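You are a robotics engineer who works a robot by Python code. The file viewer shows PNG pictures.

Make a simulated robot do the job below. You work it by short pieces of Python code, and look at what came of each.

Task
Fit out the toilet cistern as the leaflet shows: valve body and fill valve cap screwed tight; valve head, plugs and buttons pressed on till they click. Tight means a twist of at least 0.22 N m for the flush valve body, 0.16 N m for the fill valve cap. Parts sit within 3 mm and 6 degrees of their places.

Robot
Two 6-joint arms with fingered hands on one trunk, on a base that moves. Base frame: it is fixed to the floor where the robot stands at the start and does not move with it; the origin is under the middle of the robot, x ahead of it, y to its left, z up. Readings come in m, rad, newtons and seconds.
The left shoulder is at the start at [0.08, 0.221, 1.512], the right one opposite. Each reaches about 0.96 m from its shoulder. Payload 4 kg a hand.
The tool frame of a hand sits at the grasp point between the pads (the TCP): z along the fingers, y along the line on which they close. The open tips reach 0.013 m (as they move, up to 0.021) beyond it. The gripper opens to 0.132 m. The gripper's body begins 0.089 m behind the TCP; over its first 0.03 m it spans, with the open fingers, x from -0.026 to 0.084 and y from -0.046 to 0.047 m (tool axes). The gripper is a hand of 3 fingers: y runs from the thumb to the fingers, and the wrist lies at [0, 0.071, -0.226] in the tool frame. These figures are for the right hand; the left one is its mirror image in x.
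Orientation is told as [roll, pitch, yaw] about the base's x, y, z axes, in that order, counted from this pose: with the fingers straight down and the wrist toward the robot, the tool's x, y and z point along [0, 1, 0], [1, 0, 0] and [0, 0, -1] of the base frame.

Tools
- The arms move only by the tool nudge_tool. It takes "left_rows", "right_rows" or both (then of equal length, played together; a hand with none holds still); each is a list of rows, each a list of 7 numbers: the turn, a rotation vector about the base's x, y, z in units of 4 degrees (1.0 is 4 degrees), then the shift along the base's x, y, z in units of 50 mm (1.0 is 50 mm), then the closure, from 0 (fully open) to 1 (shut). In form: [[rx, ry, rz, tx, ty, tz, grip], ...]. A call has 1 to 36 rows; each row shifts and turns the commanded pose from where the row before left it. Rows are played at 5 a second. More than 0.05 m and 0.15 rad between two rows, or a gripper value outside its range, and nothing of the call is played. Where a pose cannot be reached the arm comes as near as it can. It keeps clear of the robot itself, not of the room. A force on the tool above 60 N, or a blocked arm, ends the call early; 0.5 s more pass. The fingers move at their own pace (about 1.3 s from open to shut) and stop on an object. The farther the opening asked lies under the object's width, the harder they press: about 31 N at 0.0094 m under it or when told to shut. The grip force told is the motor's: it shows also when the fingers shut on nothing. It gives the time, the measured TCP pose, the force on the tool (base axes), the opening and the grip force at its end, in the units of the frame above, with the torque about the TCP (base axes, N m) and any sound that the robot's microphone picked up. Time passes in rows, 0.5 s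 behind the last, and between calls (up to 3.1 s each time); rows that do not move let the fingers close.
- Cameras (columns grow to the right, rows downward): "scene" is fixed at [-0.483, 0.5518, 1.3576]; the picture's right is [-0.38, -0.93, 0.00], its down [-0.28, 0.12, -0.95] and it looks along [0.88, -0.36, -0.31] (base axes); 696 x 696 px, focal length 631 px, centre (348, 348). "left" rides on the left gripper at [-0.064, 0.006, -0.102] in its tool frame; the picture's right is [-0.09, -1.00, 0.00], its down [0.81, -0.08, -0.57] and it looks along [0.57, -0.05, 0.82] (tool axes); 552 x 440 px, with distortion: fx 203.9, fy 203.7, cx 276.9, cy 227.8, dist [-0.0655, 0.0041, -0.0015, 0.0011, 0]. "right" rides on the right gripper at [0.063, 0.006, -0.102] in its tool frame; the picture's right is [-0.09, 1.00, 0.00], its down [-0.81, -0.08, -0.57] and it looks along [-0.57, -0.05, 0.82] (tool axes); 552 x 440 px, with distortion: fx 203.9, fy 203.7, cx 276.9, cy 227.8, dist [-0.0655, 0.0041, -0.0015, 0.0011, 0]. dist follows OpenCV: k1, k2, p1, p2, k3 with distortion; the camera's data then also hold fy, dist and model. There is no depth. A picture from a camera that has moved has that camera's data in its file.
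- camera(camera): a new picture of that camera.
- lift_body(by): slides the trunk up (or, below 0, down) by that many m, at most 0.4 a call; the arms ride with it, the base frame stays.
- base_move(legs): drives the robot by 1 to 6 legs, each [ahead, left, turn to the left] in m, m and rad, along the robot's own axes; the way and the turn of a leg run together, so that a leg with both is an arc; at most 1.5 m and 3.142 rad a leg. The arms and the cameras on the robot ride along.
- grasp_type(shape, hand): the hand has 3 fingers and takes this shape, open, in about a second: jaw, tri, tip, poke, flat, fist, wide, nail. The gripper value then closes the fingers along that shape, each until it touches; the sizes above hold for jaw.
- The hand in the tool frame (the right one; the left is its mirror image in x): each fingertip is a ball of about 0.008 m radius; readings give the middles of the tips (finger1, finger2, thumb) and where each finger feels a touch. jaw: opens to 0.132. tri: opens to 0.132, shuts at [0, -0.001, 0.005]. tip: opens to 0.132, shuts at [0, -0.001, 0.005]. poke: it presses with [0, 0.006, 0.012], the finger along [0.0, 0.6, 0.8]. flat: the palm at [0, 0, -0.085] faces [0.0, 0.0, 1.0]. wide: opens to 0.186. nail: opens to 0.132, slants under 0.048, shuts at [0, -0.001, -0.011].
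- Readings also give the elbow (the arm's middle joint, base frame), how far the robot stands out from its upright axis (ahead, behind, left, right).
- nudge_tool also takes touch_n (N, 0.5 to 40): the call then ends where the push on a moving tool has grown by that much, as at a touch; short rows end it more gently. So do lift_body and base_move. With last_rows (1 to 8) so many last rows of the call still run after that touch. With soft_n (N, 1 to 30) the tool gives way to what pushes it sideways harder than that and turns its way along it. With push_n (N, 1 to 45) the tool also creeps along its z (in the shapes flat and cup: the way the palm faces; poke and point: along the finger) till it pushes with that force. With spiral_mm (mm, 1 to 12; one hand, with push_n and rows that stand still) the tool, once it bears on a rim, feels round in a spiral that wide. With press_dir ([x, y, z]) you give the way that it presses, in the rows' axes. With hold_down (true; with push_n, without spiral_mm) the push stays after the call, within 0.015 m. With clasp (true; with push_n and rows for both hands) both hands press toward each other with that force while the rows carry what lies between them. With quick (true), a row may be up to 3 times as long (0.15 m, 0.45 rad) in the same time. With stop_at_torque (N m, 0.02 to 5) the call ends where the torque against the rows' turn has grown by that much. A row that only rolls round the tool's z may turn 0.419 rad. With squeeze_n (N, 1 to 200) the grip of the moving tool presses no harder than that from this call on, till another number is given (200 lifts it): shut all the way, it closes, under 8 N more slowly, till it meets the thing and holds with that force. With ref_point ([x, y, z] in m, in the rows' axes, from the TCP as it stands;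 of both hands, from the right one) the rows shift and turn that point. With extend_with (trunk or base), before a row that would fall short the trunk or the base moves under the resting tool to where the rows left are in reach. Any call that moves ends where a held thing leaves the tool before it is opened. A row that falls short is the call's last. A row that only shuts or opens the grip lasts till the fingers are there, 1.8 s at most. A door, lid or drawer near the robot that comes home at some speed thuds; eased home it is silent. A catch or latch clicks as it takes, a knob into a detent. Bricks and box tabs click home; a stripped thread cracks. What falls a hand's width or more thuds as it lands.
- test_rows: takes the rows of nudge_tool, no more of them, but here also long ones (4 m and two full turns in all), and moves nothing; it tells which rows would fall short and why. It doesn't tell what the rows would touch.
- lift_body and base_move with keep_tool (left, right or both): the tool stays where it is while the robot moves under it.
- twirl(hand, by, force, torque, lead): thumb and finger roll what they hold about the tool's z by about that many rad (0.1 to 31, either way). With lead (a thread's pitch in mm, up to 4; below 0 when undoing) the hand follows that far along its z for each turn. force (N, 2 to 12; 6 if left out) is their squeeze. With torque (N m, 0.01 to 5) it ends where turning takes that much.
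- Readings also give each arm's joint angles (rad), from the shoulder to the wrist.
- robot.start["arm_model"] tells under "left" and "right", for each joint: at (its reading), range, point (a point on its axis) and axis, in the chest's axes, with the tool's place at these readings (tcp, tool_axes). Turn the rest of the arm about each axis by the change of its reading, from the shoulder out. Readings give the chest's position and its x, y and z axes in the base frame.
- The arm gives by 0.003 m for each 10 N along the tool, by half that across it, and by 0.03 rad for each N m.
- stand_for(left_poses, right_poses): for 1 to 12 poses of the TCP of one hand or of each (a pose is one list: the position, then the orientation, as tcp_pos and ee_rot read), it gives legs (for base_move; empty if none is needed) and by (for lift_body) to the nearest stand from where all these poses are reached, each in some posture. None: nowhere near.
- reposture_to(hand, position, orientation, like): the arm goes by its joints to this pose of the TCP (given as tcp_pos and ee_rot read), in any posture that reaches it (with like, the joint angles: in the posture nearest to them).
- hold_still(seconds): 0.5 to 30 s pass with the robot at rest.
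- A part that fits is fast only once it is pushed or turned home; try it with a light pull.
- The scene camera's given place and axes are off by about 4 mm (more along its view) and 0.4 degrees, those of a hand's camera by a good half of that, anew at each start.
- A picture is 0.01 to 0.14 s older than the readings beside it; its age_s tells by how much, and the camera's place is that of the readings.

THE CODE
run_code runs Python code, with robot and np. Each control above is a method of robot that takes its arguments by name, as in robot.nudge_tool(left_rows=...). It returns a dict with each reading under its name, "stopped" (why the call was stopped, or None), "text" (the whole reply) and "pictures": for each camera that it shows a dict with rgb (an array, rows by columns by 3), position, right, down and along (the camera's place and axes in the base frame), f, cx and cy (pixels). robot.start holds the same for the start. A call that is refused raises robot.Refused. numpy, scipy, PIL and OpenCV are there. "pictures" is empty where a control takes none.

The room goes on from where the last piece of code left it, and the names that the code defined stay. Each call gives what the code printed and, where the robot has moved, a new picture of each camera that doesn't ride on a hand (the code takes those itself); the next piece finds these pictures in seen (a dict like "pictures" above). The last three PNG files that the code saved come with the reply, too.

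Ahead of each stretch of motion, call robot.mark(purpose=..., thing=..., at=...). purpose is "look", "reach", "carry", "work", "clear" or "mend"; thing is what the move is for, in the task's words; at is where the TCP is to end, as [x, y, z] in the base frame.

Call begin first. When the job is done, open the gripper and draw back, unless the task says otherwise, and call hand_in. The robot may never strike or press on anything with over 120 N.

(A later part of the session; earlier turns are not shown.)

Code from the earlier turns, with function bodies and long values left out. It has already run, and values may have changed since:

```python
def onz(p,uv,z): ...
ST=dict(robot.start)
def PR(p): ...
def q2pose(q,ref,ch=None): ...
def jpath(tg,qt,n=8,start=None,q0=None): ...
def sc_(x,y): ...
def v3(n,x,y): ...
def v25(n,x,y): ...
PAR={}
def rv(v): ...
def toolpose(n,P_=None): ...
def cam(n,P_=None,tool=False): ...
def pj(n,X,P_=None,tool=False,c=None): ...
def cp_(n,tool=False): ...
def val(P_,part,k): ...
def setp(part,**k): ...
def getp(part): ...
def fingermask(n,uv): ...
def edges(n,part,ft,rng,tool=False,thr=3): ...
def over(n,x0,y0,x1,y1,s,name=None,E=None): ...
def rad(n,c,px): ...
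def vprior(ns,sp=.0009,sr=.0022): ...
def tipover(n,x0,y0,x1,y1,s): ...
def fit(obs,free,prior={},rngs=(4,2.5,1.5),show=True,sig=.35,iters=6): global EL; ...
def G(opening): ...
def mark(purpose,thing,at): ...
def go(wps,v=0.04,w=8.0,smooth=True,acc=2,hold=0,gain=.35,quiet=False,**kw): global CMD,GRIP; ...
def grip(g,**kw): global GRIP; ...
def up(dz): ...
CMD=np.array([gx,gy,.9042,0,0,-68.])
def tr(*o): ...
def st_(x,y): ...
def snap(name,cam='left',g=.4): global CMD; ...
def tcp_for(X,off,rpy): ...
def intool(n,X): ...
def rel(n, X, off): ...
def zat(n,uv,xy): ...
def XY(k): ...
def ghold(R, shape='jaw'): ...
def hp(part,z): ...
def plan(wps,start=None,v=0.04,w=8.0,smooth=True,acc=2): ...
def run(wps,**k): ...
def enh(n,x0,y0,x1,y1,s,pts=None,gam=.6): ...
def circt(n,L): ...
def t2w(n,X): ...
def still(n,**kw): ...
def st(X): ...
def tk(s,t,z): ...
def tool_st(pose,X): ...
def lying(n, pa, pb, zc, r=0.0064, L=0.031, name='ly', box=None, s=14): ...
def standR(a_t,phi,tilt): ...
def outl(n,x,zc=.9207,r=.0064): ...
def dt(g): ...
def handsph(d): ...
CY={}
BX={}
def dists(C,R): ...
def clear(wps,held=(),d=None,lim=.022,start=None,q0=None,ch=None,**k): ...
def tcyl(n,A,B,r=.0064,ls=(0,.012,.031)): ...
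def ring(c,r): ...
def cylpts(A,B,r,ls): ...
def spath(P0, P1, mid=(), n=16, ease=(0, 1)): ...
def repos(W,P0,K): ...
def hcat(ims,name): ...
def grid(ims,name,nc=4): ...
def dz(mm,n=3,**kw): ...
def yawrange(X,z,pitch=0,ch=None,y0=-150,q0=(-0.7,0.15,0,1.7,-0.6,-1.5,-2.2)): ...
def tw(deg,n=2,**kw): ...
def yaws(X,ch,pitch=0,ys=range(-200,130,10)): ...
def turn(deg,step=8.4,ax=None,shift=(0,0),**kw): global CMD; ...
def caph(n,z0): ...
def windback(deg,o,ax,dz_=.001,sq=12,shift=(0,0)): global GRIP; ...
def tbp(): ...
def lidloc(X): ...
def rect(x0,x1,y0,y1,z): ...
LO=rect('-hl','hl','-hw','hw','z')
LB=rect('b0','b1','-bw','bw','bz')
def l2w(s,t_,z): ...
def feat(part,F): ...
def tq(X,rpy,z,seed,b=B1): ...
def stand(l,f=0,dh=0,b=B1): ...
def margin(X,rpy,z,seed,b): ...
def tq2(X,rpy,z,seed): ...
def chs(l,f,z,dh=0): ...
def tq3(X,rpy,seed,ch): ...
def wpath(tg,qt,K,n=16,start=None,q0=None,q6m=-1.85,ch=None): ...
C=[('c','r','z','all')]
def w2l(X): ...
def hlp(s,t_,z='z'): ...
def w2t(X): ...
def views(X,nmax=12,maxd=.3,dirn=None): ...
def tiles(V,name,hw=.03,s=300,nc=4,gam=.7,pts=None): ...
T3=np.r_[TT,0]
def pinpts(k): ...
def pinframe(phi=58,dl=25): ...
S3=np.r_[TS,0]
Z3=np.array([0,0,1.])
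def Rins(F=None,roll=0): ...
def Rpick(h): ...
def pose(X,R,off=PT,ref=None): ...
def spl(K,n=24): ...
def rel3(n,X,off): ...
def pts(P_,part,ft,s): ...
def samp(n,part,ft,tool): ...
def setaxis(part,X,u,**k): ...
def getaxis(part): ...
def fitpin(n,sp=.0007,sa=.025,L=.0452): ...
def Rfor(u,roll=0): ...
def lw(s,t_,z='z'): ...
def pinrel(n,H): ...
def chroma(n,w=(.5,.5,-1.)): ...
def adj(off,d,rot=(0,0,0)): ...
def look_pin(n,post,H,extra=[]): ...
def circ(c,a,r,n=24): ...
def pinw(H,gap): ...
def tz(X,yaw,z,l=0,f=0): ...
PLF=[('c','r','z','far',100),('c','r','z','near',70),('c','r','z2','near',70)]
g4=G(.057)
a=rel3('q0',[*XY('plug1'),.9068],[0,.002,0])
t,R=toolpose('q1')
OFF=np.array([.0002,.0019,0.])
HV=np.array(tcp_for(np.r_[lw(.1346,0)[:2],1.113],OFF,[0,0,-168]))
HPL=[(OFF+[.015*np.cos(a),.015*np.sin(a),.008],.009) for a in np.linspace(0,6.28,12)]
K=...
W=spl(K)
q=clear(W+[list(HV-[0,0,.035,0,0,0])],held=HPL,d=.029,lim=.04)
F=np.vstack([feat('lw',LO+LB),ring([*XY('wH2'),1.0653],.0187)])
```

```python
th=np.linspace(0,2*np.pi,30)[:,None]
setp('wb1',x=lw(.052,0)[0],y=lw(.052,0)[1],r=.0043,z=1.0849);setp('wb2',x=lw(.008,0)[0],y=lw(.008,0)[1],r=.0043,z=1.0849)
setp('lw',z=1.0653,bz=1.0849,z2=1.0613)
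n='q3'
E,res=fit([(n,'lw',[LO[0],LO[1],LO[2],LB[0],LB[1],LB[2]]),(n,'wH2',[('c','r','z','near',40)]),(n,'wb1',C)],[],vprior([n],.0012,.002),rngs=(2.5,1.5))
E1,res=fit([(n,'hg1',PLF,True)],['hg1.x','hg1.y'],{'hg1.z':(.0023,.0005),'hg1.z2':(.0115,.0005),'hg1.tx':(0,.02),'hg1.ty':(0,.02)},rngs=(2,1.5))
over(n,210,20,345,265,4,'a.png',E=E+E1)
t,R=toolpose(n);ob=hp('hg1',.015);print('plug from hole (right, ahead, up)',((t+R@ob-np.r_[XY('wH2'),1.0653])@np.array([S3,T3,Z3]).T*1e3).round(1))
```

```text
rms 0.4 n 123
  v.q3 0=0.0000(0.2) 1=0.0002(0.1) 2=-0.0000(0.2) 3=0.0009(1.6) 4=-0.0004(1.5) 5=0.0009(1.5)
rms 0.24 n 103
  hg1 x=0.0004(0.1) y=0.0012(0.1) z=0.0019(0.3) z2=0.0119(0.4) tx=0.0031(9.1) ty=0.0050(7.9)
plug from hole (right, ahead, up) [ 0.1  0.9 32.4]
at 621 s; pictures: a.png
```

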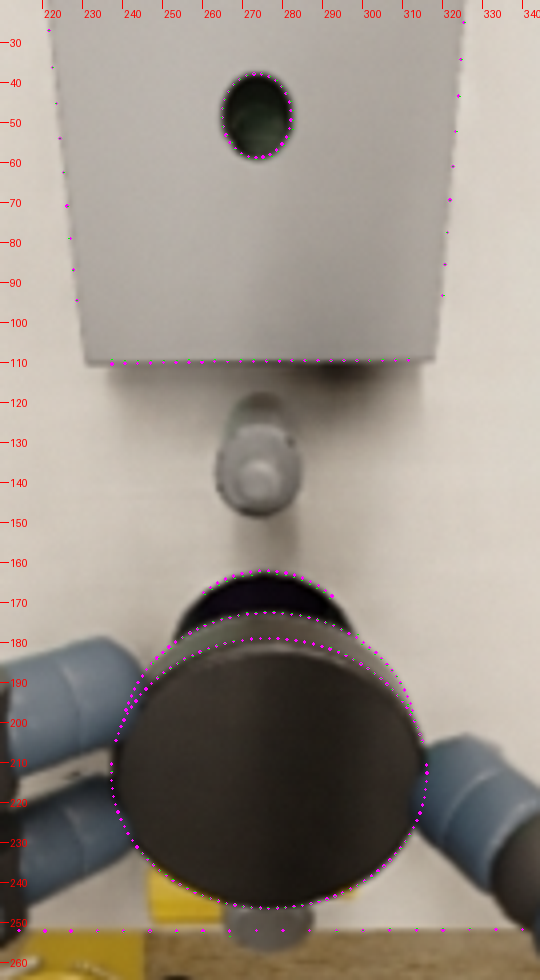

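```python
a=rel3('q3',np.r_[XY('wH2'),1.0653+.0045],ob)
go([a],v=.012,gain=0)
def look_lid(n,obs,g=0):
    snap(n,g=g);E,res=fit([(n,k,f) for k,f in obs],[],vprior([n],.0012,.002),rngs=(2.5,1.5));return E
def off_mm(n,off,X):
    t,R=toolpose(n);d=t+R@np.array(off)-np.array(X);print('offset (right, ahead, up) mm',(d@np.array([S3,T3,Z3]).T*1e3).round(1));return d
E=look_lid('q4',[('lw',[LO[0],LO[1],LO[2],LB[0],LB[1],LB[2]]),('wb1',C)])
d=off_mm('q4',ob,np.r_[XY('wH2'),1.0653])
over('q4',190,10,365,305,3,'a.png',E=E)
```

```text
t 622.6 pos [ 0.6046 -0.3445  1.0863] rpy [   0.11   -0.4  -168.11] F [-1.1, -0.1, 0.8] M [0.02, 0.02, 0.02] open 0.0419 gf 12.4 | stopped: None | left joints allow a turn about the tool's z of: [0.698, -0.175]
   touch [[-0.0086, 0.0225, 0.004], [0.0099, 0.0226, 0.0045], [0.0002, -0.023, 0.0034]]
   err mm [-1.5  0.1  1.4] deg [-0.2   0.37 -0.11] q [-1.042, 1.018, 0.0, 0.696, -0.581, -1.326, -2.122] chest z 1.4688
  snap q4 cam-derived - cmd [0.1 0.6 0.2] [-0.03  0.3  -0.1 ]
rms 0.36 n 112
  v.q4 0=-0.0001(0.1) 1=0.0002(0.1) 2=0.0005(0.1) 3=-0.0000(1.4) 4=0.0001(1.2) 5=0.0012(1.5)
offset (right, ahead, up) mm [-0.3 -0.1  5.3]
at 623 s; pictures: scene, a.png
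```

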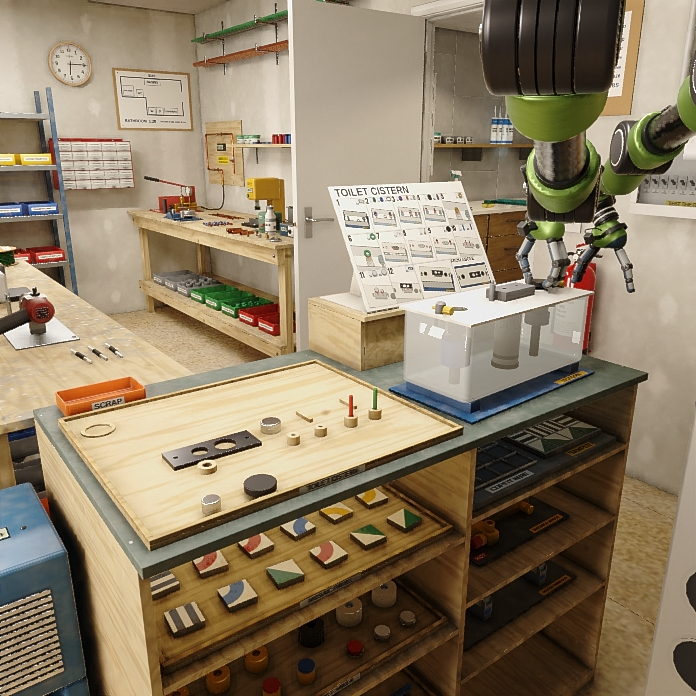

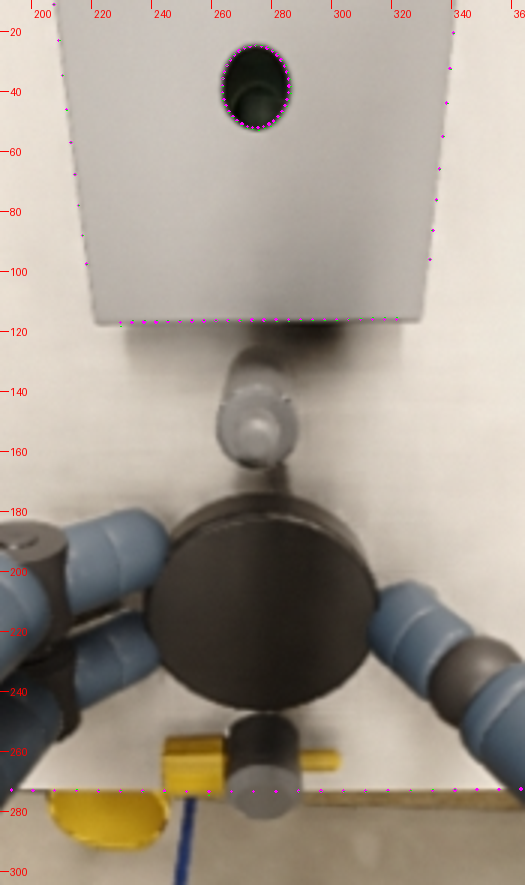

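```python
mark('work','plug',np.r_[CMD[:2],1.078])
r=go([list(CMD[:3]+.0003*S3-.011*Z3)],v=.002,acc=0,gain=0,touch_n=5);print(r.get('heard'))
E=look_lid('q5',[('lw',[LO[0],LO[1],LO[2],LB[0],LB[1],LB[2]]),('wb1',C)])
E1,res=fit([('q5','hg1',PLF,True)],['hg1.x','hg1.y'],{'hg1.z':(.0019,.001),'hg1.z2':(.0119,.001),'hg1.tx':(0,.02),'hg1.ty':(0,.02)},rngs=(2,1.5))
d=off_mm('q5',hp('hg1',PAR['hg1.z2']),np.r_[XY('wH2'),1.0653])
enh('q5',200,140,350,290,6,gam=.7).save('a.png')
```

```text
t 624.6 pos [ 0.6083 -0.3455  1.0794] rpy [   0.06   -0.34 -168.11] F [-0.6, -0.6, 1.2] M [-0.01, 0.0, 0.01] open 0.042 gf 12.2 | stopped: stopped in row 6 (left hand): the force on the tool changed by as much as was asked; the commanded pose now lies on the row's line, as far along as the tool got | left joints allow a turn about the tool's z of: [0.698, -0.175] stopped in row 6 (left hand): the force on the tool changed by as much as was asked; the commanded pose now lies on the row's line, as far along as the tool got
   touch [[-0.0095, 0.023, 0.0036], [0.0097, 0.0245, 0.0047], [0.0003, -0.0232, 0.004]]
None
  snap q5 cam-derived - cmd [-0.6  0.4 -0.5] [-0.11  0.31 -0.06]
rms 0.44 n 116
  v.q5 0=0.0008(0.1) 1=-0.0001(0.1) 2=-0.0005(0.1) 3=0.0001(1.3) 4=0.0003(1.2) 5=0.0008(1.5)
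rms 0.29 n 114
  hg1 x=0.0004(0.2) y=0.0013(0.1) z=0.0019(0.4) z2=0.0108(0.6) tx=0.0031(9.4) ty=0.0098(9.1)
offset (right, ahead, up) mm [0.4 0.3 2.4]
at 625 s; pictures: scene, a.png
```

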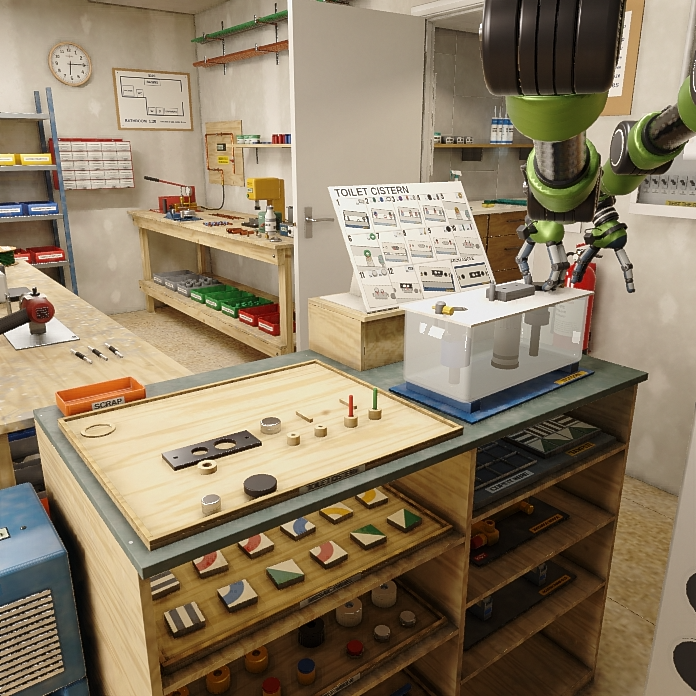

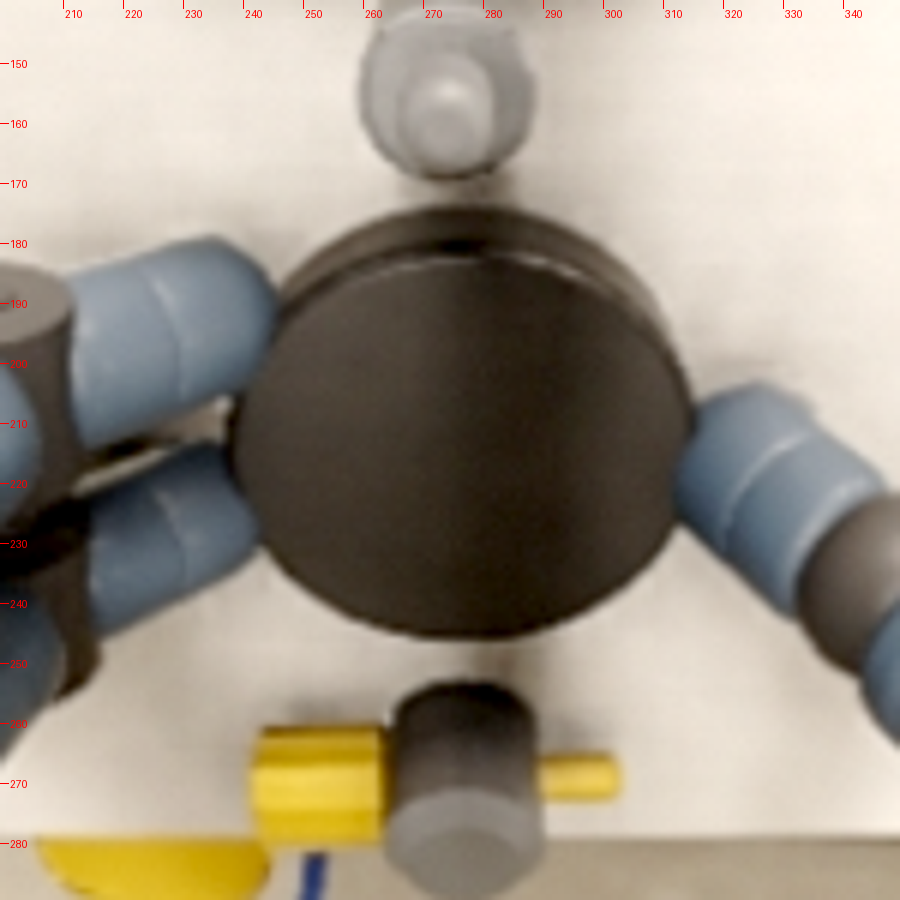

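```python
r=dz(-3.5,3);print(ST.get('left_touch'),r['text'][:200])
```

```text
dz -3.5 z [0.6083, -0.3454, 1.0792] meanF [-0.67, -0.35, 7.11] M [-0.02, -0.04, -0.01] None None
[[-0.009, 0.0232, 0.0046], [0.0094, 0.0239, 0.0079], [-0.0014, -0.0253, 0.0061]] time: 625.4
left_tcp_pos: [0.6083, -0.3454, 1.0792]
left_ee_rot: [0.006, -0.003, -2.933]
left_force: [-0.4, 0.4, 8.0]
left_mean force: [-0.67, -0.35, 7.11]
left_moment: [-0.02, -0.04, -0.01]
left_open
at 625 s; pictures: scene
```

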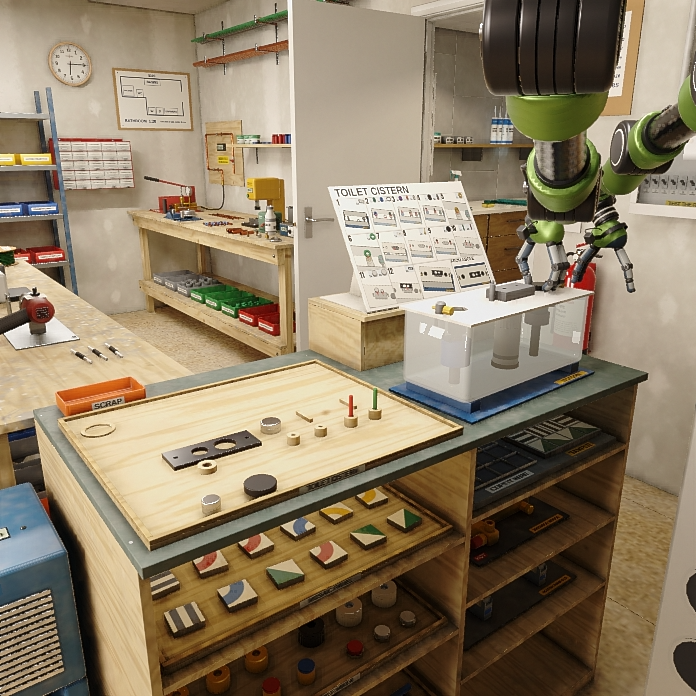

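```python
CMD[2]-=.0035
g5=G(.05)
go([up(.0045)+list(CMD[3:])+[g5]],v=.005,acc=0,hold=1,gain=0);print(ST['left_fingertips'])
NT=np.array([0,ST['left_fingertips'][2][1]-.0015,.0147])
t,R=toolpose('q5');R=PR(CMD)
a=CMD[:3].copy();b=a+R@(ob-NT);b[2]=a[2]+.0175
go([list(a+[0,0,.0165]),list(b)],v=.012,gain=0)
E=look_lid('q6',[('lw',[LO[0],LO[1],LO[2],LB[0],LB[1],LB[2]]),('wb1',C)])
setp('wp2',x=PAR['wH2.x'],y=PAR['wH2.y'],r=.0237,z=1.077,z2=1.0675,tx=0,ty=0,zp=1.07)
E1,res=fit([('q6','wp2',PLF)],[],{'wp2.x':(PAR['wH2.x'],.0005),'wp2.y':(PAR['wH2.y'],.0005),'wp2.z':(1.076,.003),'wp2.z2':(1.067,.003),'wp2.tx':(0,.03),'wp2.ty':(0,.03)},rngs=(3,2,1.5))
d=off_mm('q6',NT,np.r_[XY('wp2'),PAR['wp2.z']])
over('q6',250,130,400,290,6,'a.png',E=E+E1)
```

```text
t 626.5 pos [ 0.6062 -0.3438  1.0789] rpy [   0.11   -0.4  -167.99] F [0.1, -0.8, 0.2] M [0.02, 0.03, -0.02] open 0.0513 gf 0.0 | stopped: None | left joints allow a turn about the tool's z of: [0.698, -0.175]
   err mm [ 0.1  0.9 -1.5] deg [-0.2   0.37  0.01] q [-1.042, 1.016, 0.0, 0.681, -0.583, -1.311, -2.112] chest z 1.4686
[[-0.0116, 0.0326, 0.005], [0.0116, 0.0338, 0.0043], [-0.0002, -0.0347, 0.0026]]
t 628.8 pos [ 0.5688 -0.353   1.0966] rpy [   0.11   -0.29 -167.99] F [-0.5, 0.4, 0.7] M [-0.04, 0.0, 0.0] open 0.0514 gf 0.0 | stopped: None | left joints allow a turn about the tool's z of: [0.698, 0.0]
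   err mm [-0.8 -0.1 -1.3] deg [-0.17  0.26  0.01] q [-1.089, 0.929, 0.0, 0.904, -0.586, -1.45, -2.149] chest z 1.4686
  snap q6 cam-derived - cmd [-1.2  0.7 -0.7] [-0.06  0.32 -0.14]
rms 0.44 n 111
  v.q6 0=0.0003(0.2) 1=0.0001(0.1) 2=-0.0004(0.2) 3=0.0007(1.4) 4=-0.0002(1.5) 5=0.0008(1.7)
rms 0.35 n 106
  wp2 x=0.6050(0.2) y=-0.3452(0.2) z=1.0767(0.4) z2=1.0665(0.7) tx=0.0145(12.1) ty=0.0281(11.8)
offset (right, ahead, up) mm [-0.5 -0.3  5.5]
at 629 s; pictures: scene, a.png
```

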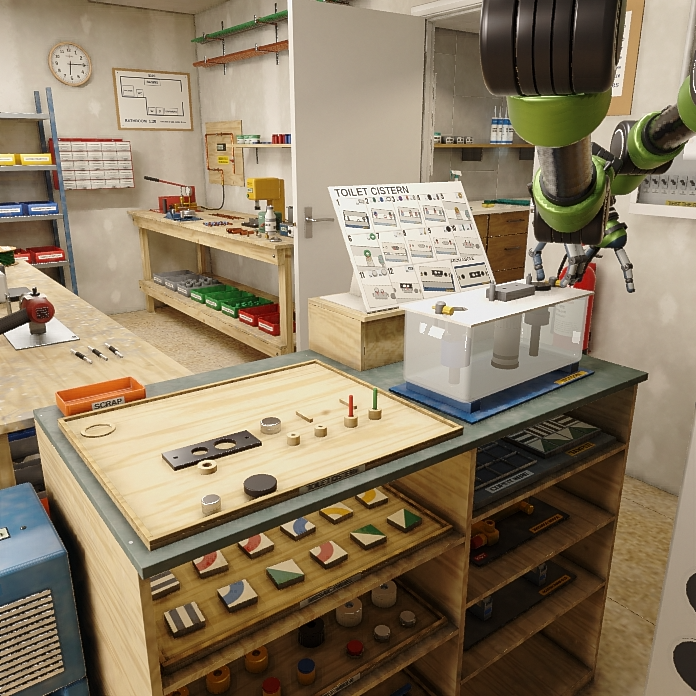

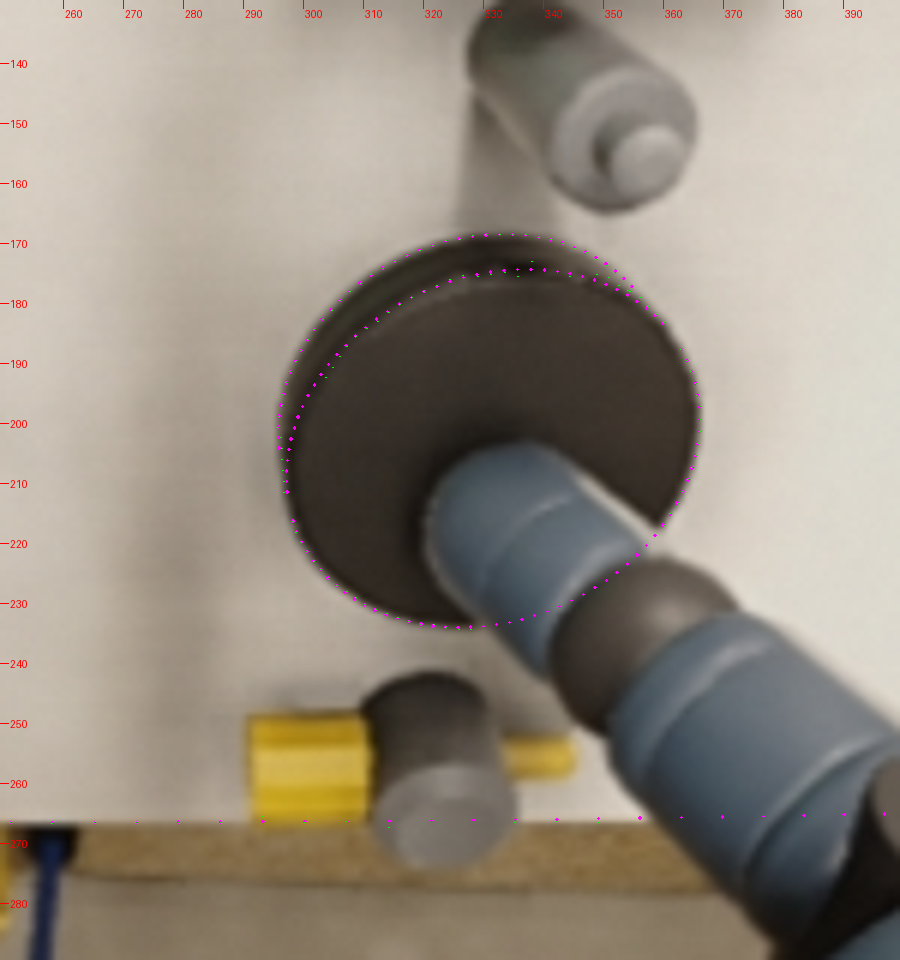

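```python
mark('work','plug',np.r_[CMD[:2],1.090])
r=go([up(-.016)],v=.002,acc=0,gain=0,touch_n=14);print('heard',r.get('heard'))
E=look_lid('q7',[('lw',[LO[0],LO[1],LO[2],LB[0],LB[1],LB[2]]),('wb1',C)])
E1,res=fit([('q7','wp2',PLF)],[],{'wp2.x':(PAR['wH2.x'],.0005),'wp2.y':(PAR['wH2.y'],.0005),'wp2.z':(1.076,.003),'wp2.z2':(1.067,.003),'wp2.tx':(0,.03),'wp2.ty':(0,.03)},rngs=(3,2,1.5))
over('q7',250,130,400,290,6,'a.png',E=E+E1)
```

```text
t 630.8 pos [ 0.5701 -0.353   1.0895] rpy [   0.17    0.97 -167.88] F [0.0, 2.0, 13.0] M [0.16, -0.45, 0.08] open 0.0514 gf 0.0 | stopped: None | left joints allow a turn about the tool's z of: [0.698, 0.0] heard: snap
   touch [None, None, [-0.0012, -0.0377, 0.0139]]
   err mm [ 0.5 -0.1  7.6] deg [ 0.04 -0.99  0.12] q [-1.094, 0.922, 0.0, 0.885, -0.607, -1.422, -2.124] chest z 1.4676
heard snap
  snap q7 cam-derived - cmd [-0.5  1.4  7.1] [-0.01 -0.93  0.07]
rms 0.4 n 88
  v.q7 0=0.0005(0.2) 1=-0.0011(0.1) 2=-0.0003(0.2) 3=-0.0001(1.4) 4=0.0000(1.3) 5=0.0005(1.7)
rms 0.35 n 115
  wp2 x=0.6048(0.2) y=-0.3454(0.2) z=1.0753(0.4) z2=1.0655(0.6) tx=0.0028(10.0) ty=0.0296(11.2)
at 631 s; pictures: scene, a.png
```

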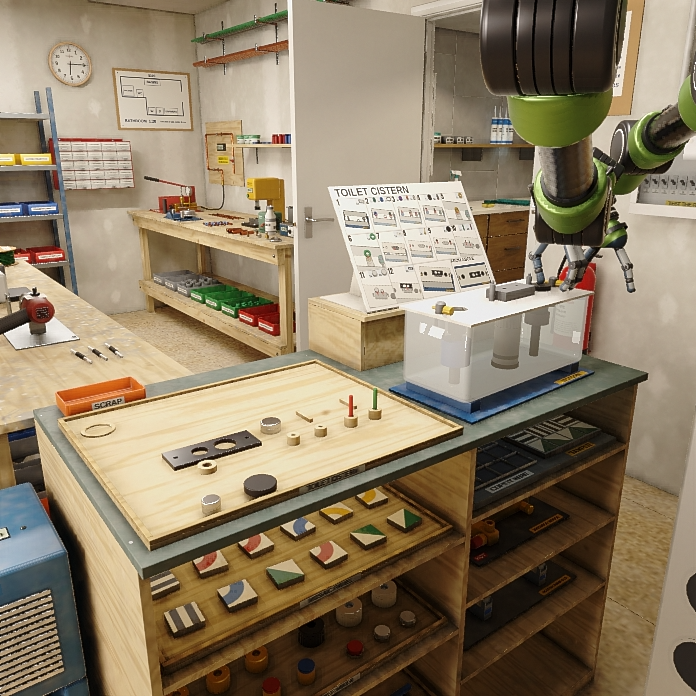

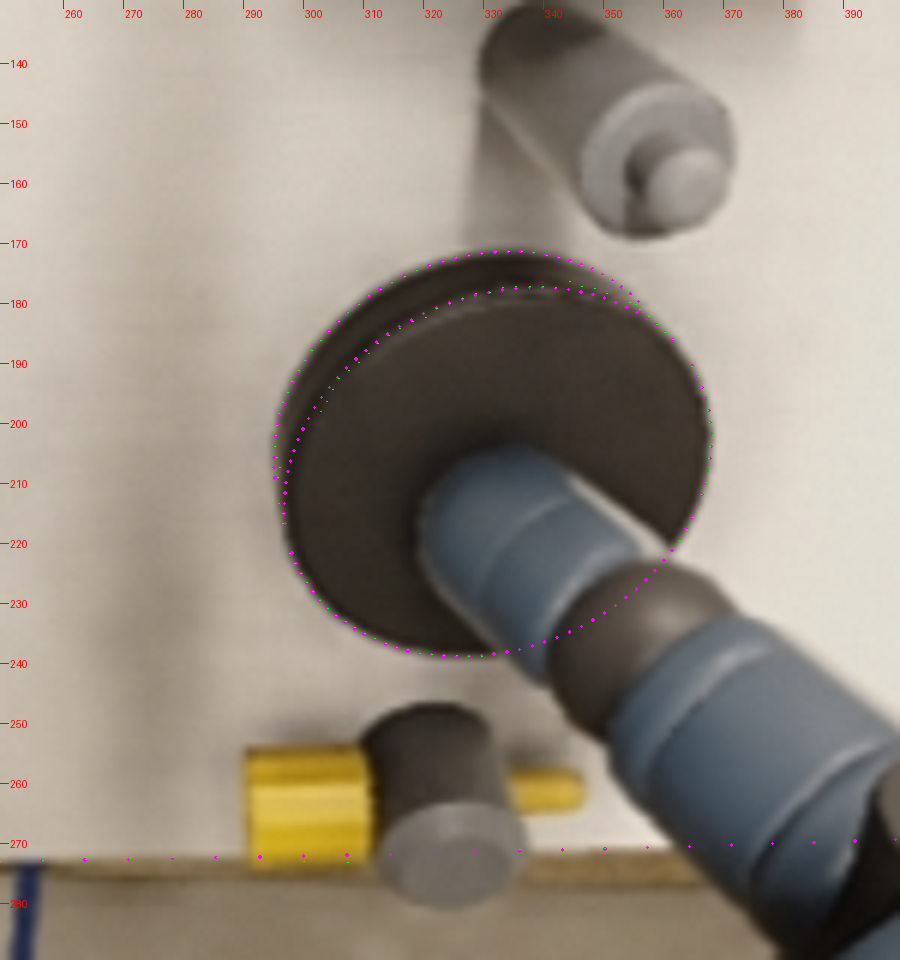

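```python
CY['plugR']=[*XY('wH2'),.024,1.065,1.076]
h_=np.radians(14.7);BX['rimF']=([.5360-.2315*np.cos(h_)+.05*0,.3215-.2315*np.sin(h_)],h_,(.004,.283),.88,.901)
print('rim w',np.array(BX['rimF'][0])@[np.cos(h_),np.sin(h_)])
PGR=np.array(tcp_for([*XY('plug2'),.9075],[0,.002,0],[0,0,-76]));PRE=PGR+[0,0,.03,0,0,0]
S0=CMD.copy()
K=[list(S0)+[g5],list(S0+[-.004,.003,.055,0,0,1])+[g5],[.5,-.12,1.16,0,0,-150,g4],[.42,.16,1.08,0,0,-110,g4],[.315,.345,.975,0,0,-80,g4],list(PRE)+[g4]]
W=spl(K);q=clear(W+[list(PGR)],lim=.04);print(q)
mark('reach','plug',PGR)
run(W)
snap('q8')
setp('plug2',r=.0237,z2=.895,z=.9042)
E,res=fit([('q8','plug2',PLF)],['plug2.x','plug2.y'],{'plug2.z':(.9042,.0005),'plug2.z2':(.895,.001),'plug2.r':(.0237,.0001)},rngs=(4,2.5,1.5))
hcat([enh('q8',0,0,552,440,2,gam=.9),over('q8',220,120,340,240,7)],'a.png')
```

```text
rim w 0.368538694671885
  clear: {'plugR': (-7, 0.0), 'rimF': (-7, 1.0), 'tank': (4, 0.0), 'plug2': (4, 1.0), 'tray': (4, 1.0), 'btnS': (13, 1.0), 'table': (14, 1.0), 'pegR': (26, 0.06), 'postR': (32, 0.0), 'pinR': (33, 0.0)} ik err 0.0058 q4min 0.84 q6 -2.01 q7 -2.42 -1.97 rows 27
[ 0.3079 -0.1476  0.      1.9468 -0.6532 -1.5448 -1.968 ]
left hand would fall short: row 12, 14 (row 12: joint 5 at its end (1 is at the shoulder); short by 0.01 m and 0.017 rad; another posture of the arm reaches the last pose; with extend_with the robot looks for a place from which the rows are in reach)
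left fingertips at the last pose, as now bent (base frame): [[0.298, 0.331, 0.931], [0.321, 0.337, 0.932], [0.294, 0.399, 0.934]]
Traceback (most recent call last):
  File "code265", line 9, in <module>
    run(W)
    ~~~^^^
  File "code49", line 33, in run
    if not t.startswith('every'): print(t);raise RuntimeError('not in reach')
                                           ^^^^^^^^^^^^^^^^^^^^^^^^^^^^^^^^^^
RuntimeError: not in reach
at 631 s; pictures: scene
```

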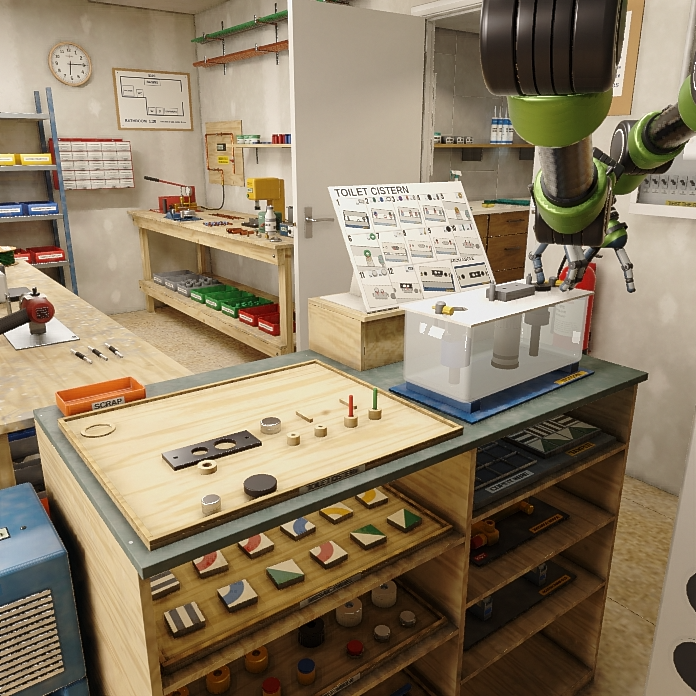

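```python
V=views(np.r_[XY('plug2'),.9],8,maxd=.3);print([(n,round(d,2),v.round(2)) for d,n,uv,v in V])
ew=np.array([np.cos(h_),np.sin(h_)]);el_=np.array([-np.sin(h_),np.cos(h_)]);l0=np.array(XY('plug2'))@el_
RP=np.array([[*(w_*ew+(l0+s)*el_),.901] for w_ in (.350,.358) for s in np.linspace(-.06,.06,13)])
tiles(V,'a.png',hw=.05,s=400,pts=RP)
K=[list(S0)+[g5],list(S0+[-.004,.003,.055,0,0,1])+[g5],[.51,-.12,1.15,0,0,-160,g4],[.44,.16,1.06,0,0,-130,g4],[.32,.345,.97,0,0,-86,g4],list(PRE)+[g4]]
BX['rimF']=(list(.354*ew+l0*el_),h_,(.004,.283),.88,.901)
W=spl(K);q=clear(W+[list(PGR)],lim=.04)
```

```text
[('g3', np.float64(0.11), array([ 0.18, -0.27,  0.94])), ('g2', np.float64(0.13), array([ 0.16, -0.22,  0.96])), ('o2', np.float64(0.14), array([0.19, 0.43, 0.88])), ('o1', np.float64(0.14), array([0.19, 0.43, 0.88])), ('g4', np.float64(0.15), array([ 0.14, -0.2 ,  0.97])), ('h7', np.float64(0.16), array([0.26, 0.57, 0.78])), ('h6', np.float64(0.16), array([0.26, 0.57, 0.78])), ('o3', np.float64(0.17), array([0.16, 0.35, 0.92]))]
  clear: {'plugR': (-7, 0.0), 'tank': (4, 0.0), 'plug2': (4, 1.0), 'tray': (4, 1.0), 'rimF': (6, 1.0), 'btnS': (13, 1.0), 'table': (14, 1.0), 'pegR': (26, 0.06), 'postR': (32, 0.0), 'pegL': (33, 0.28), 'pinR': (33, 0.0), 'pinL': (39, 0.47)} ik err 0.0 q4min 0.84 q6 -1.89 q7 -2.56 -1.97 rows 27
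at 631 s; pictures: a.png
```

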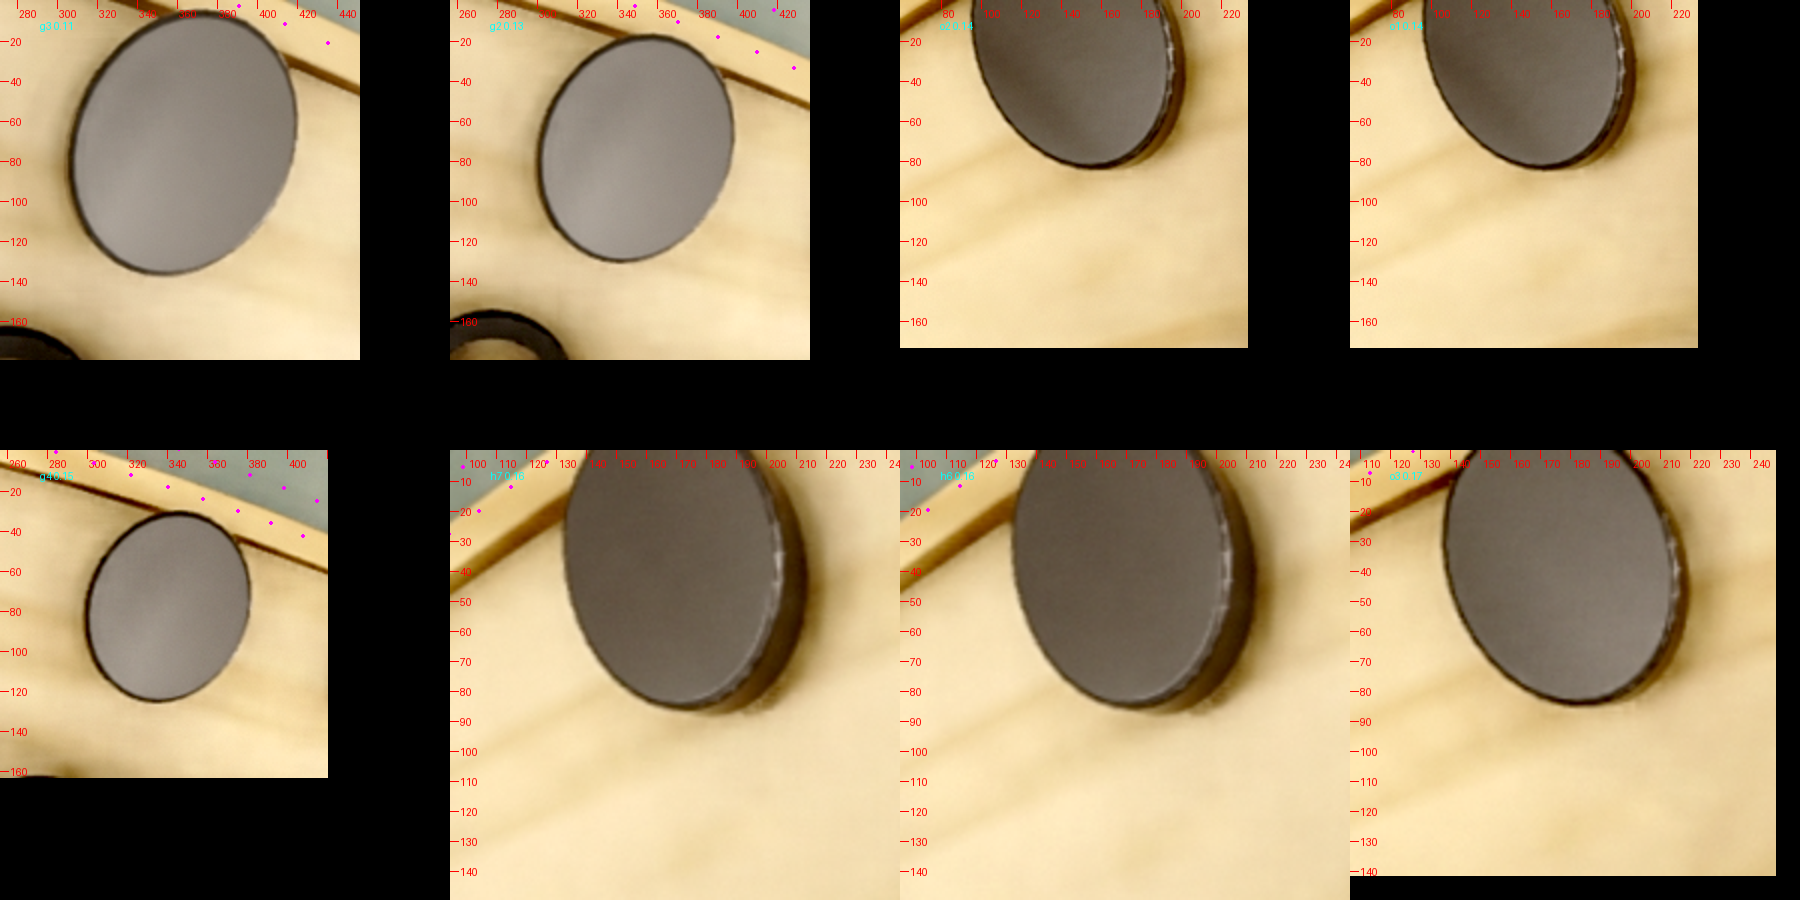

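```python
BX['rimF']=(list(.359*ew+l0*el_),h_,(.0035,.283),.88,.899)
PGR=np.array(tcp_for([*XY('plug2'),.9075],[0,.002,0],[0,0,-68]));PRE=PGR+[0,0,.03,0,0,0]
K=[list(S0)+[g5],list(S0+[-.004,.003,.055,0,0,1])+[g5],[.51,-.12,1.15,0,0,-160,g4],[.44,.16,1.06,0,0,-128,g4],[.32,.345,.97,0,0,-80,g4],list(PRE)+[g4]]
W=spl(K);q=clear(W+[list(PGR)],lim=.03)
mark('reach','plug',PGR)
run(W)
snap('q8')
setp('plug2',r=.0237,z2=.895,z=.9042)
E,res=fit([('q8','plug2',PLF[:2])],['plug2.x','plug2.y'],{'plug2.z':(.9042,.0005),'plug2.r':(.0237,.0001)},rngs=(4,2.5,1.5))
hcat([enh('q8',0,0,552,440,2,gam=.9),over('q8',220,120,340,240,7)],'a.png')
```

```text
clear: {'plugR': (-7, 0.0), 'tank': (4, 0.0), 'plug2': (4, 1.0), 'tray': (4, 1.0), 'rimF': (7, 1.0), 'btnS': (14, 1.0), 'table': (14, 1.0), 'pegR': (26, 0.06)} ik err 0.0 q4min 0.84 q6 -1.89 q7 -2.55 -1.86 rows 28
t 637.5 pos [0.3019 0.3666 0.9369] rpy [ -0.17  -0.17 -68.01] F [-0.7, 0.1, -0.2] M [0.02, -0.01, 0.04] open 0.0577 gf 0.0 | stopped: None | left joints allow a turn about the tool's z of: [1.047, -0.349]
   err mm [ 0.1  1.1 -0.6] deg [-0.22  0.1  -0.01] q [0.305, -0.117, 0.0, 2.009, -0.686, -1.703, -1.918] chest z 1.4683
  snap q8 cam-derived - cmd [ 0.4  0.8 -1.5] [-0.19  0.09 -0.05]
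rms 0.28 n 88
  plug2 x=0.3026(0.2) y=0.3628(0.1) z=0.9039(0.4) r=0.0236(0.1)
at 637 s; pictures: scene, a.png
```

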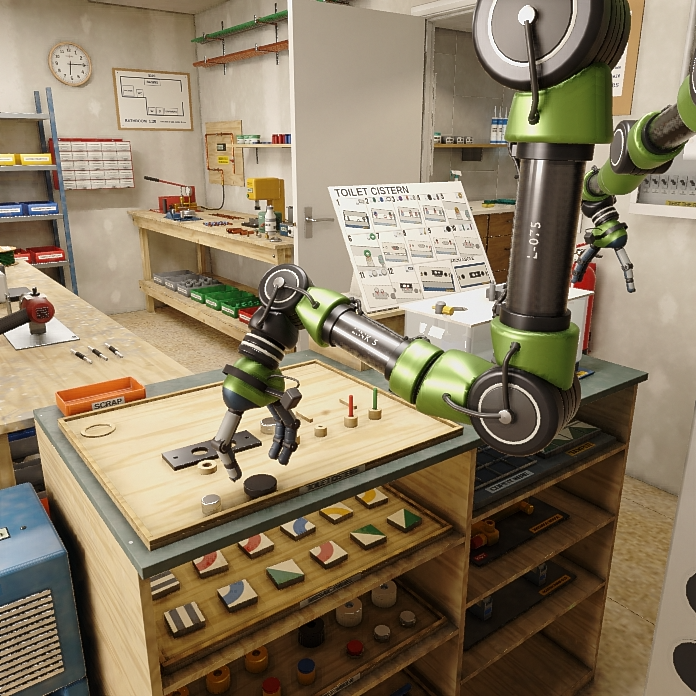

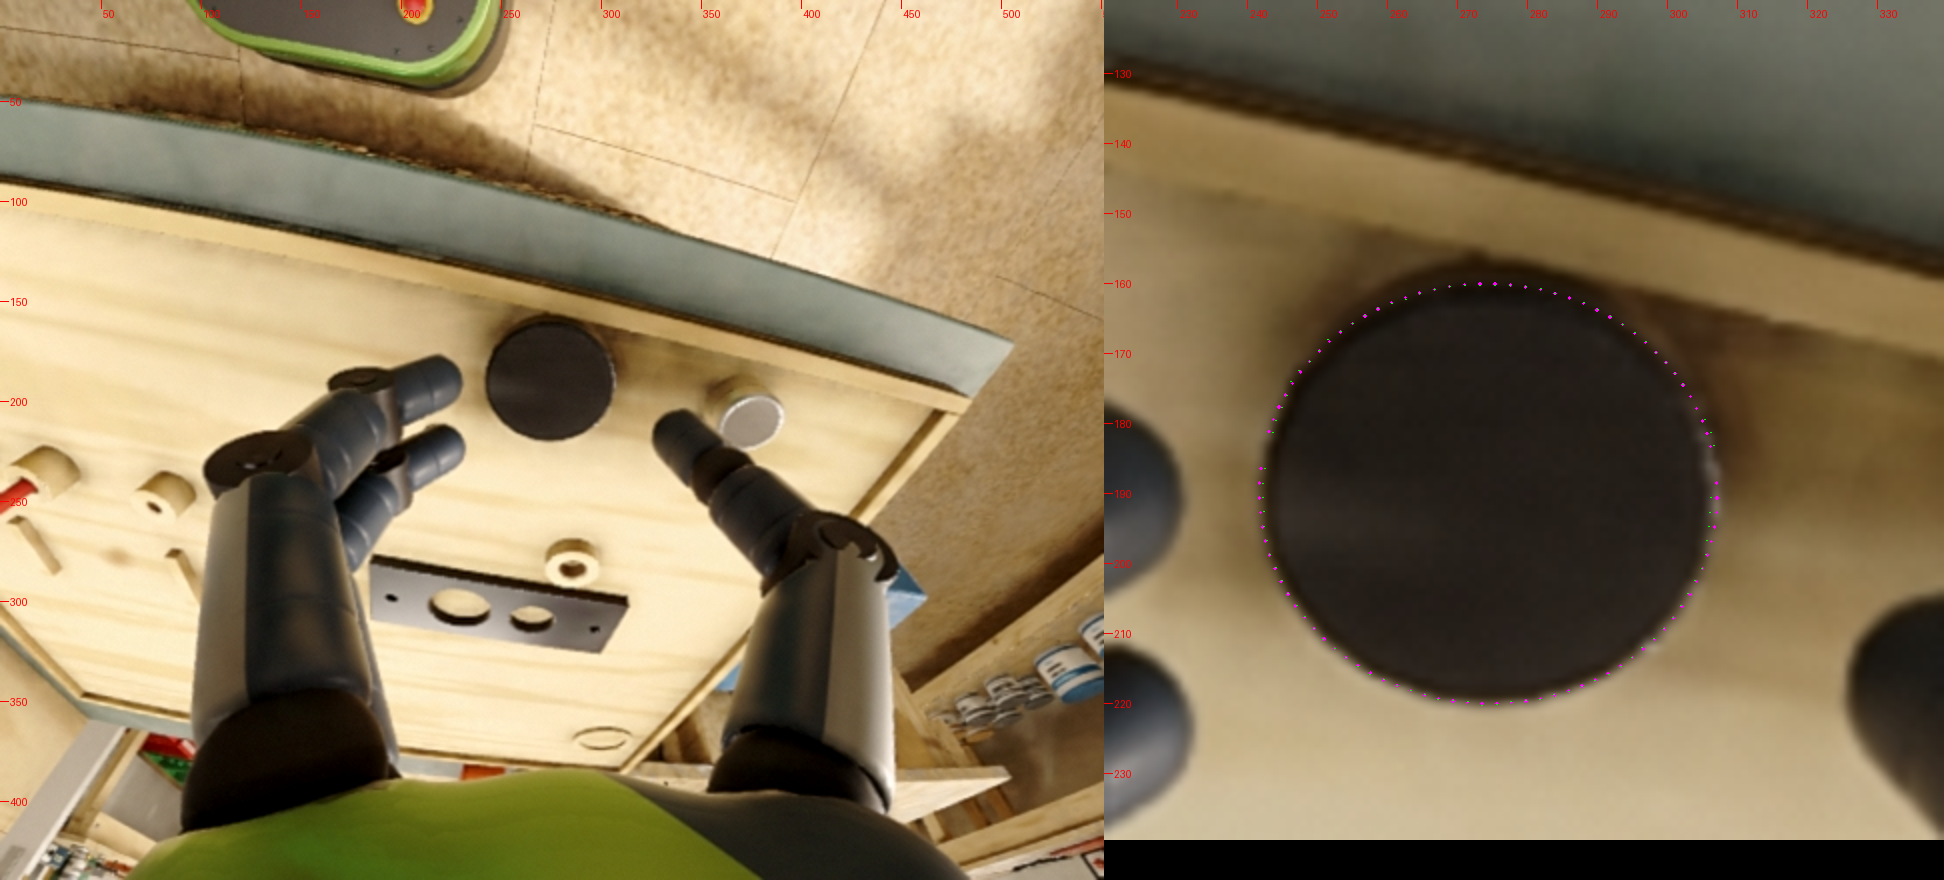

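```python
a=rel3('q8',[*XY('plug2'),.9042+.0025],[0,.0018,0])
go([a],v=.015)
snap('q9')
E,res=fit([('q9','plug2',PLF[:2])],[],vprior(['q9'],.001,.002),rngs=(3,2,1.5))
t,R=toolpose('q9');o_=R.T@(np.r_[XY('plug2'),PAR['plug2.z']]-t);print('plug top centre in tool',o_.round(4))
over('q9',200,140,380,290,5,'a.png')
if np.hypot(o_[0],o_[1]-.002)<.002 and .0005<o_[2]<.0033:
    grip(1,squeeze_n=12)
    mark('carry','plug',lw(-.1346,0)+[0,0,.012])
    go([list(CMD[:3]+np.r_[.002*ew,.04])],v=.02)
    snap('q10')
    setp('hg1',x=0,y=.002,z=o_[2],z2=o_[2]+.0095,tx=0,ty=0)
    E,res=fit([('q10','hg1',PLF,True)],['hg1.x','hg1.y'],{'hg1.z':(o_[2],.0007),'hg1.z2':(o_[2]+.0095,.0007),'hg1.tx':(0,.02),'hg1.ty':(0,.02)},rngs=(3,2,1.5))
    over('q10',200,140,380,290,5,'b.png')
```

```text
t 638.7 pos [0.3016 0.3648 0.9075] rpy [ -0.17  -0.17 -68.01] F [0.2, 0.1, 0.1] M [0.02, 0.03, 0.0] open 0.0577 gf 0.0 | stopped: None | left joints allow a turn about the tool's z of: [1.047, -0.524]
   err mm [-0.3  0.5  0.5] deg [-0.22  0.1  -0.01] q [0.304, -0.131, 0.0, 1.936, -0.681, -1.637, -1.861] chest z 1.4683
  snap q9 cam-derived - cmd [-0.   1.2 -0.2] [-0.29  0.07 -0.03]
rms 0.25 n 104
  v.q9 0=0.0003(0.1) 1=-0.0003(0.1) 2=-0.0007(0.2) 3=-0.0000(2.0) 4=0.0006(2.0) 5=0.0000(2.0)
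plug top centre in tool [-0.0003  0.002   0.0023]
t 640.2 pos [0.3017 0.3648 0.9074] rpy [ -0.17  -0.17 -68.01] F [0.2, -0.9, 0.2] M [0.01, 0.0, 0.0] open 0.0416 gf 12.1 | stopped: None | left joints allow a turn about the tool's z of: [1.047, -0.524]
   touch [[-0.0101, 0.0235, 0.0051], [0.0088, 0.0248, 0.0046], [0.0011, -0.0219, 0.0042]]
   tips [[-0.0115, 0.0283, 0.006], [0.0121, 0.0288, 0.0054], [0.0002, -0.0285, 0.004]]
t 641.9 pos [0.3035 0.3671 0.9485] rpy [ -0.17  -0.17 -68.01] F [-0.1, -0.3, -0.1] M [-0.01, 0.01, 0.01] open 0.0414 gf 12.2 | stopped: None | left joints allow a turn about the tool's z of: [1.047, -0.349]
   touch [[-0.0091, 0.0232, 0.0055], [0.0089, 0.0243, 0.0048], [0.0011, -0.0222, 0.0045]]
   err mm [-0.3  1.8  1.6] deg [-0.22  0.1  -0.01] q [0.304, -0.106, 0.0, 2.03, -0.689, -1.728, -1.936] chest z 1.4683
  snap q10 cam-derived - cmd [-1.   1.5 -0.2] [-0.2   0.12 -0.02]
rms 0.21 n 116
  hg1 x=0.0004(0.2) y=0.0013(0.1) z=0.0024(0.3) z2=0.0113(0.5) tx=0.0103(9.5) ty=0.0120(7.6)
at 642 s; pictures: scene, a.png, b.png
```

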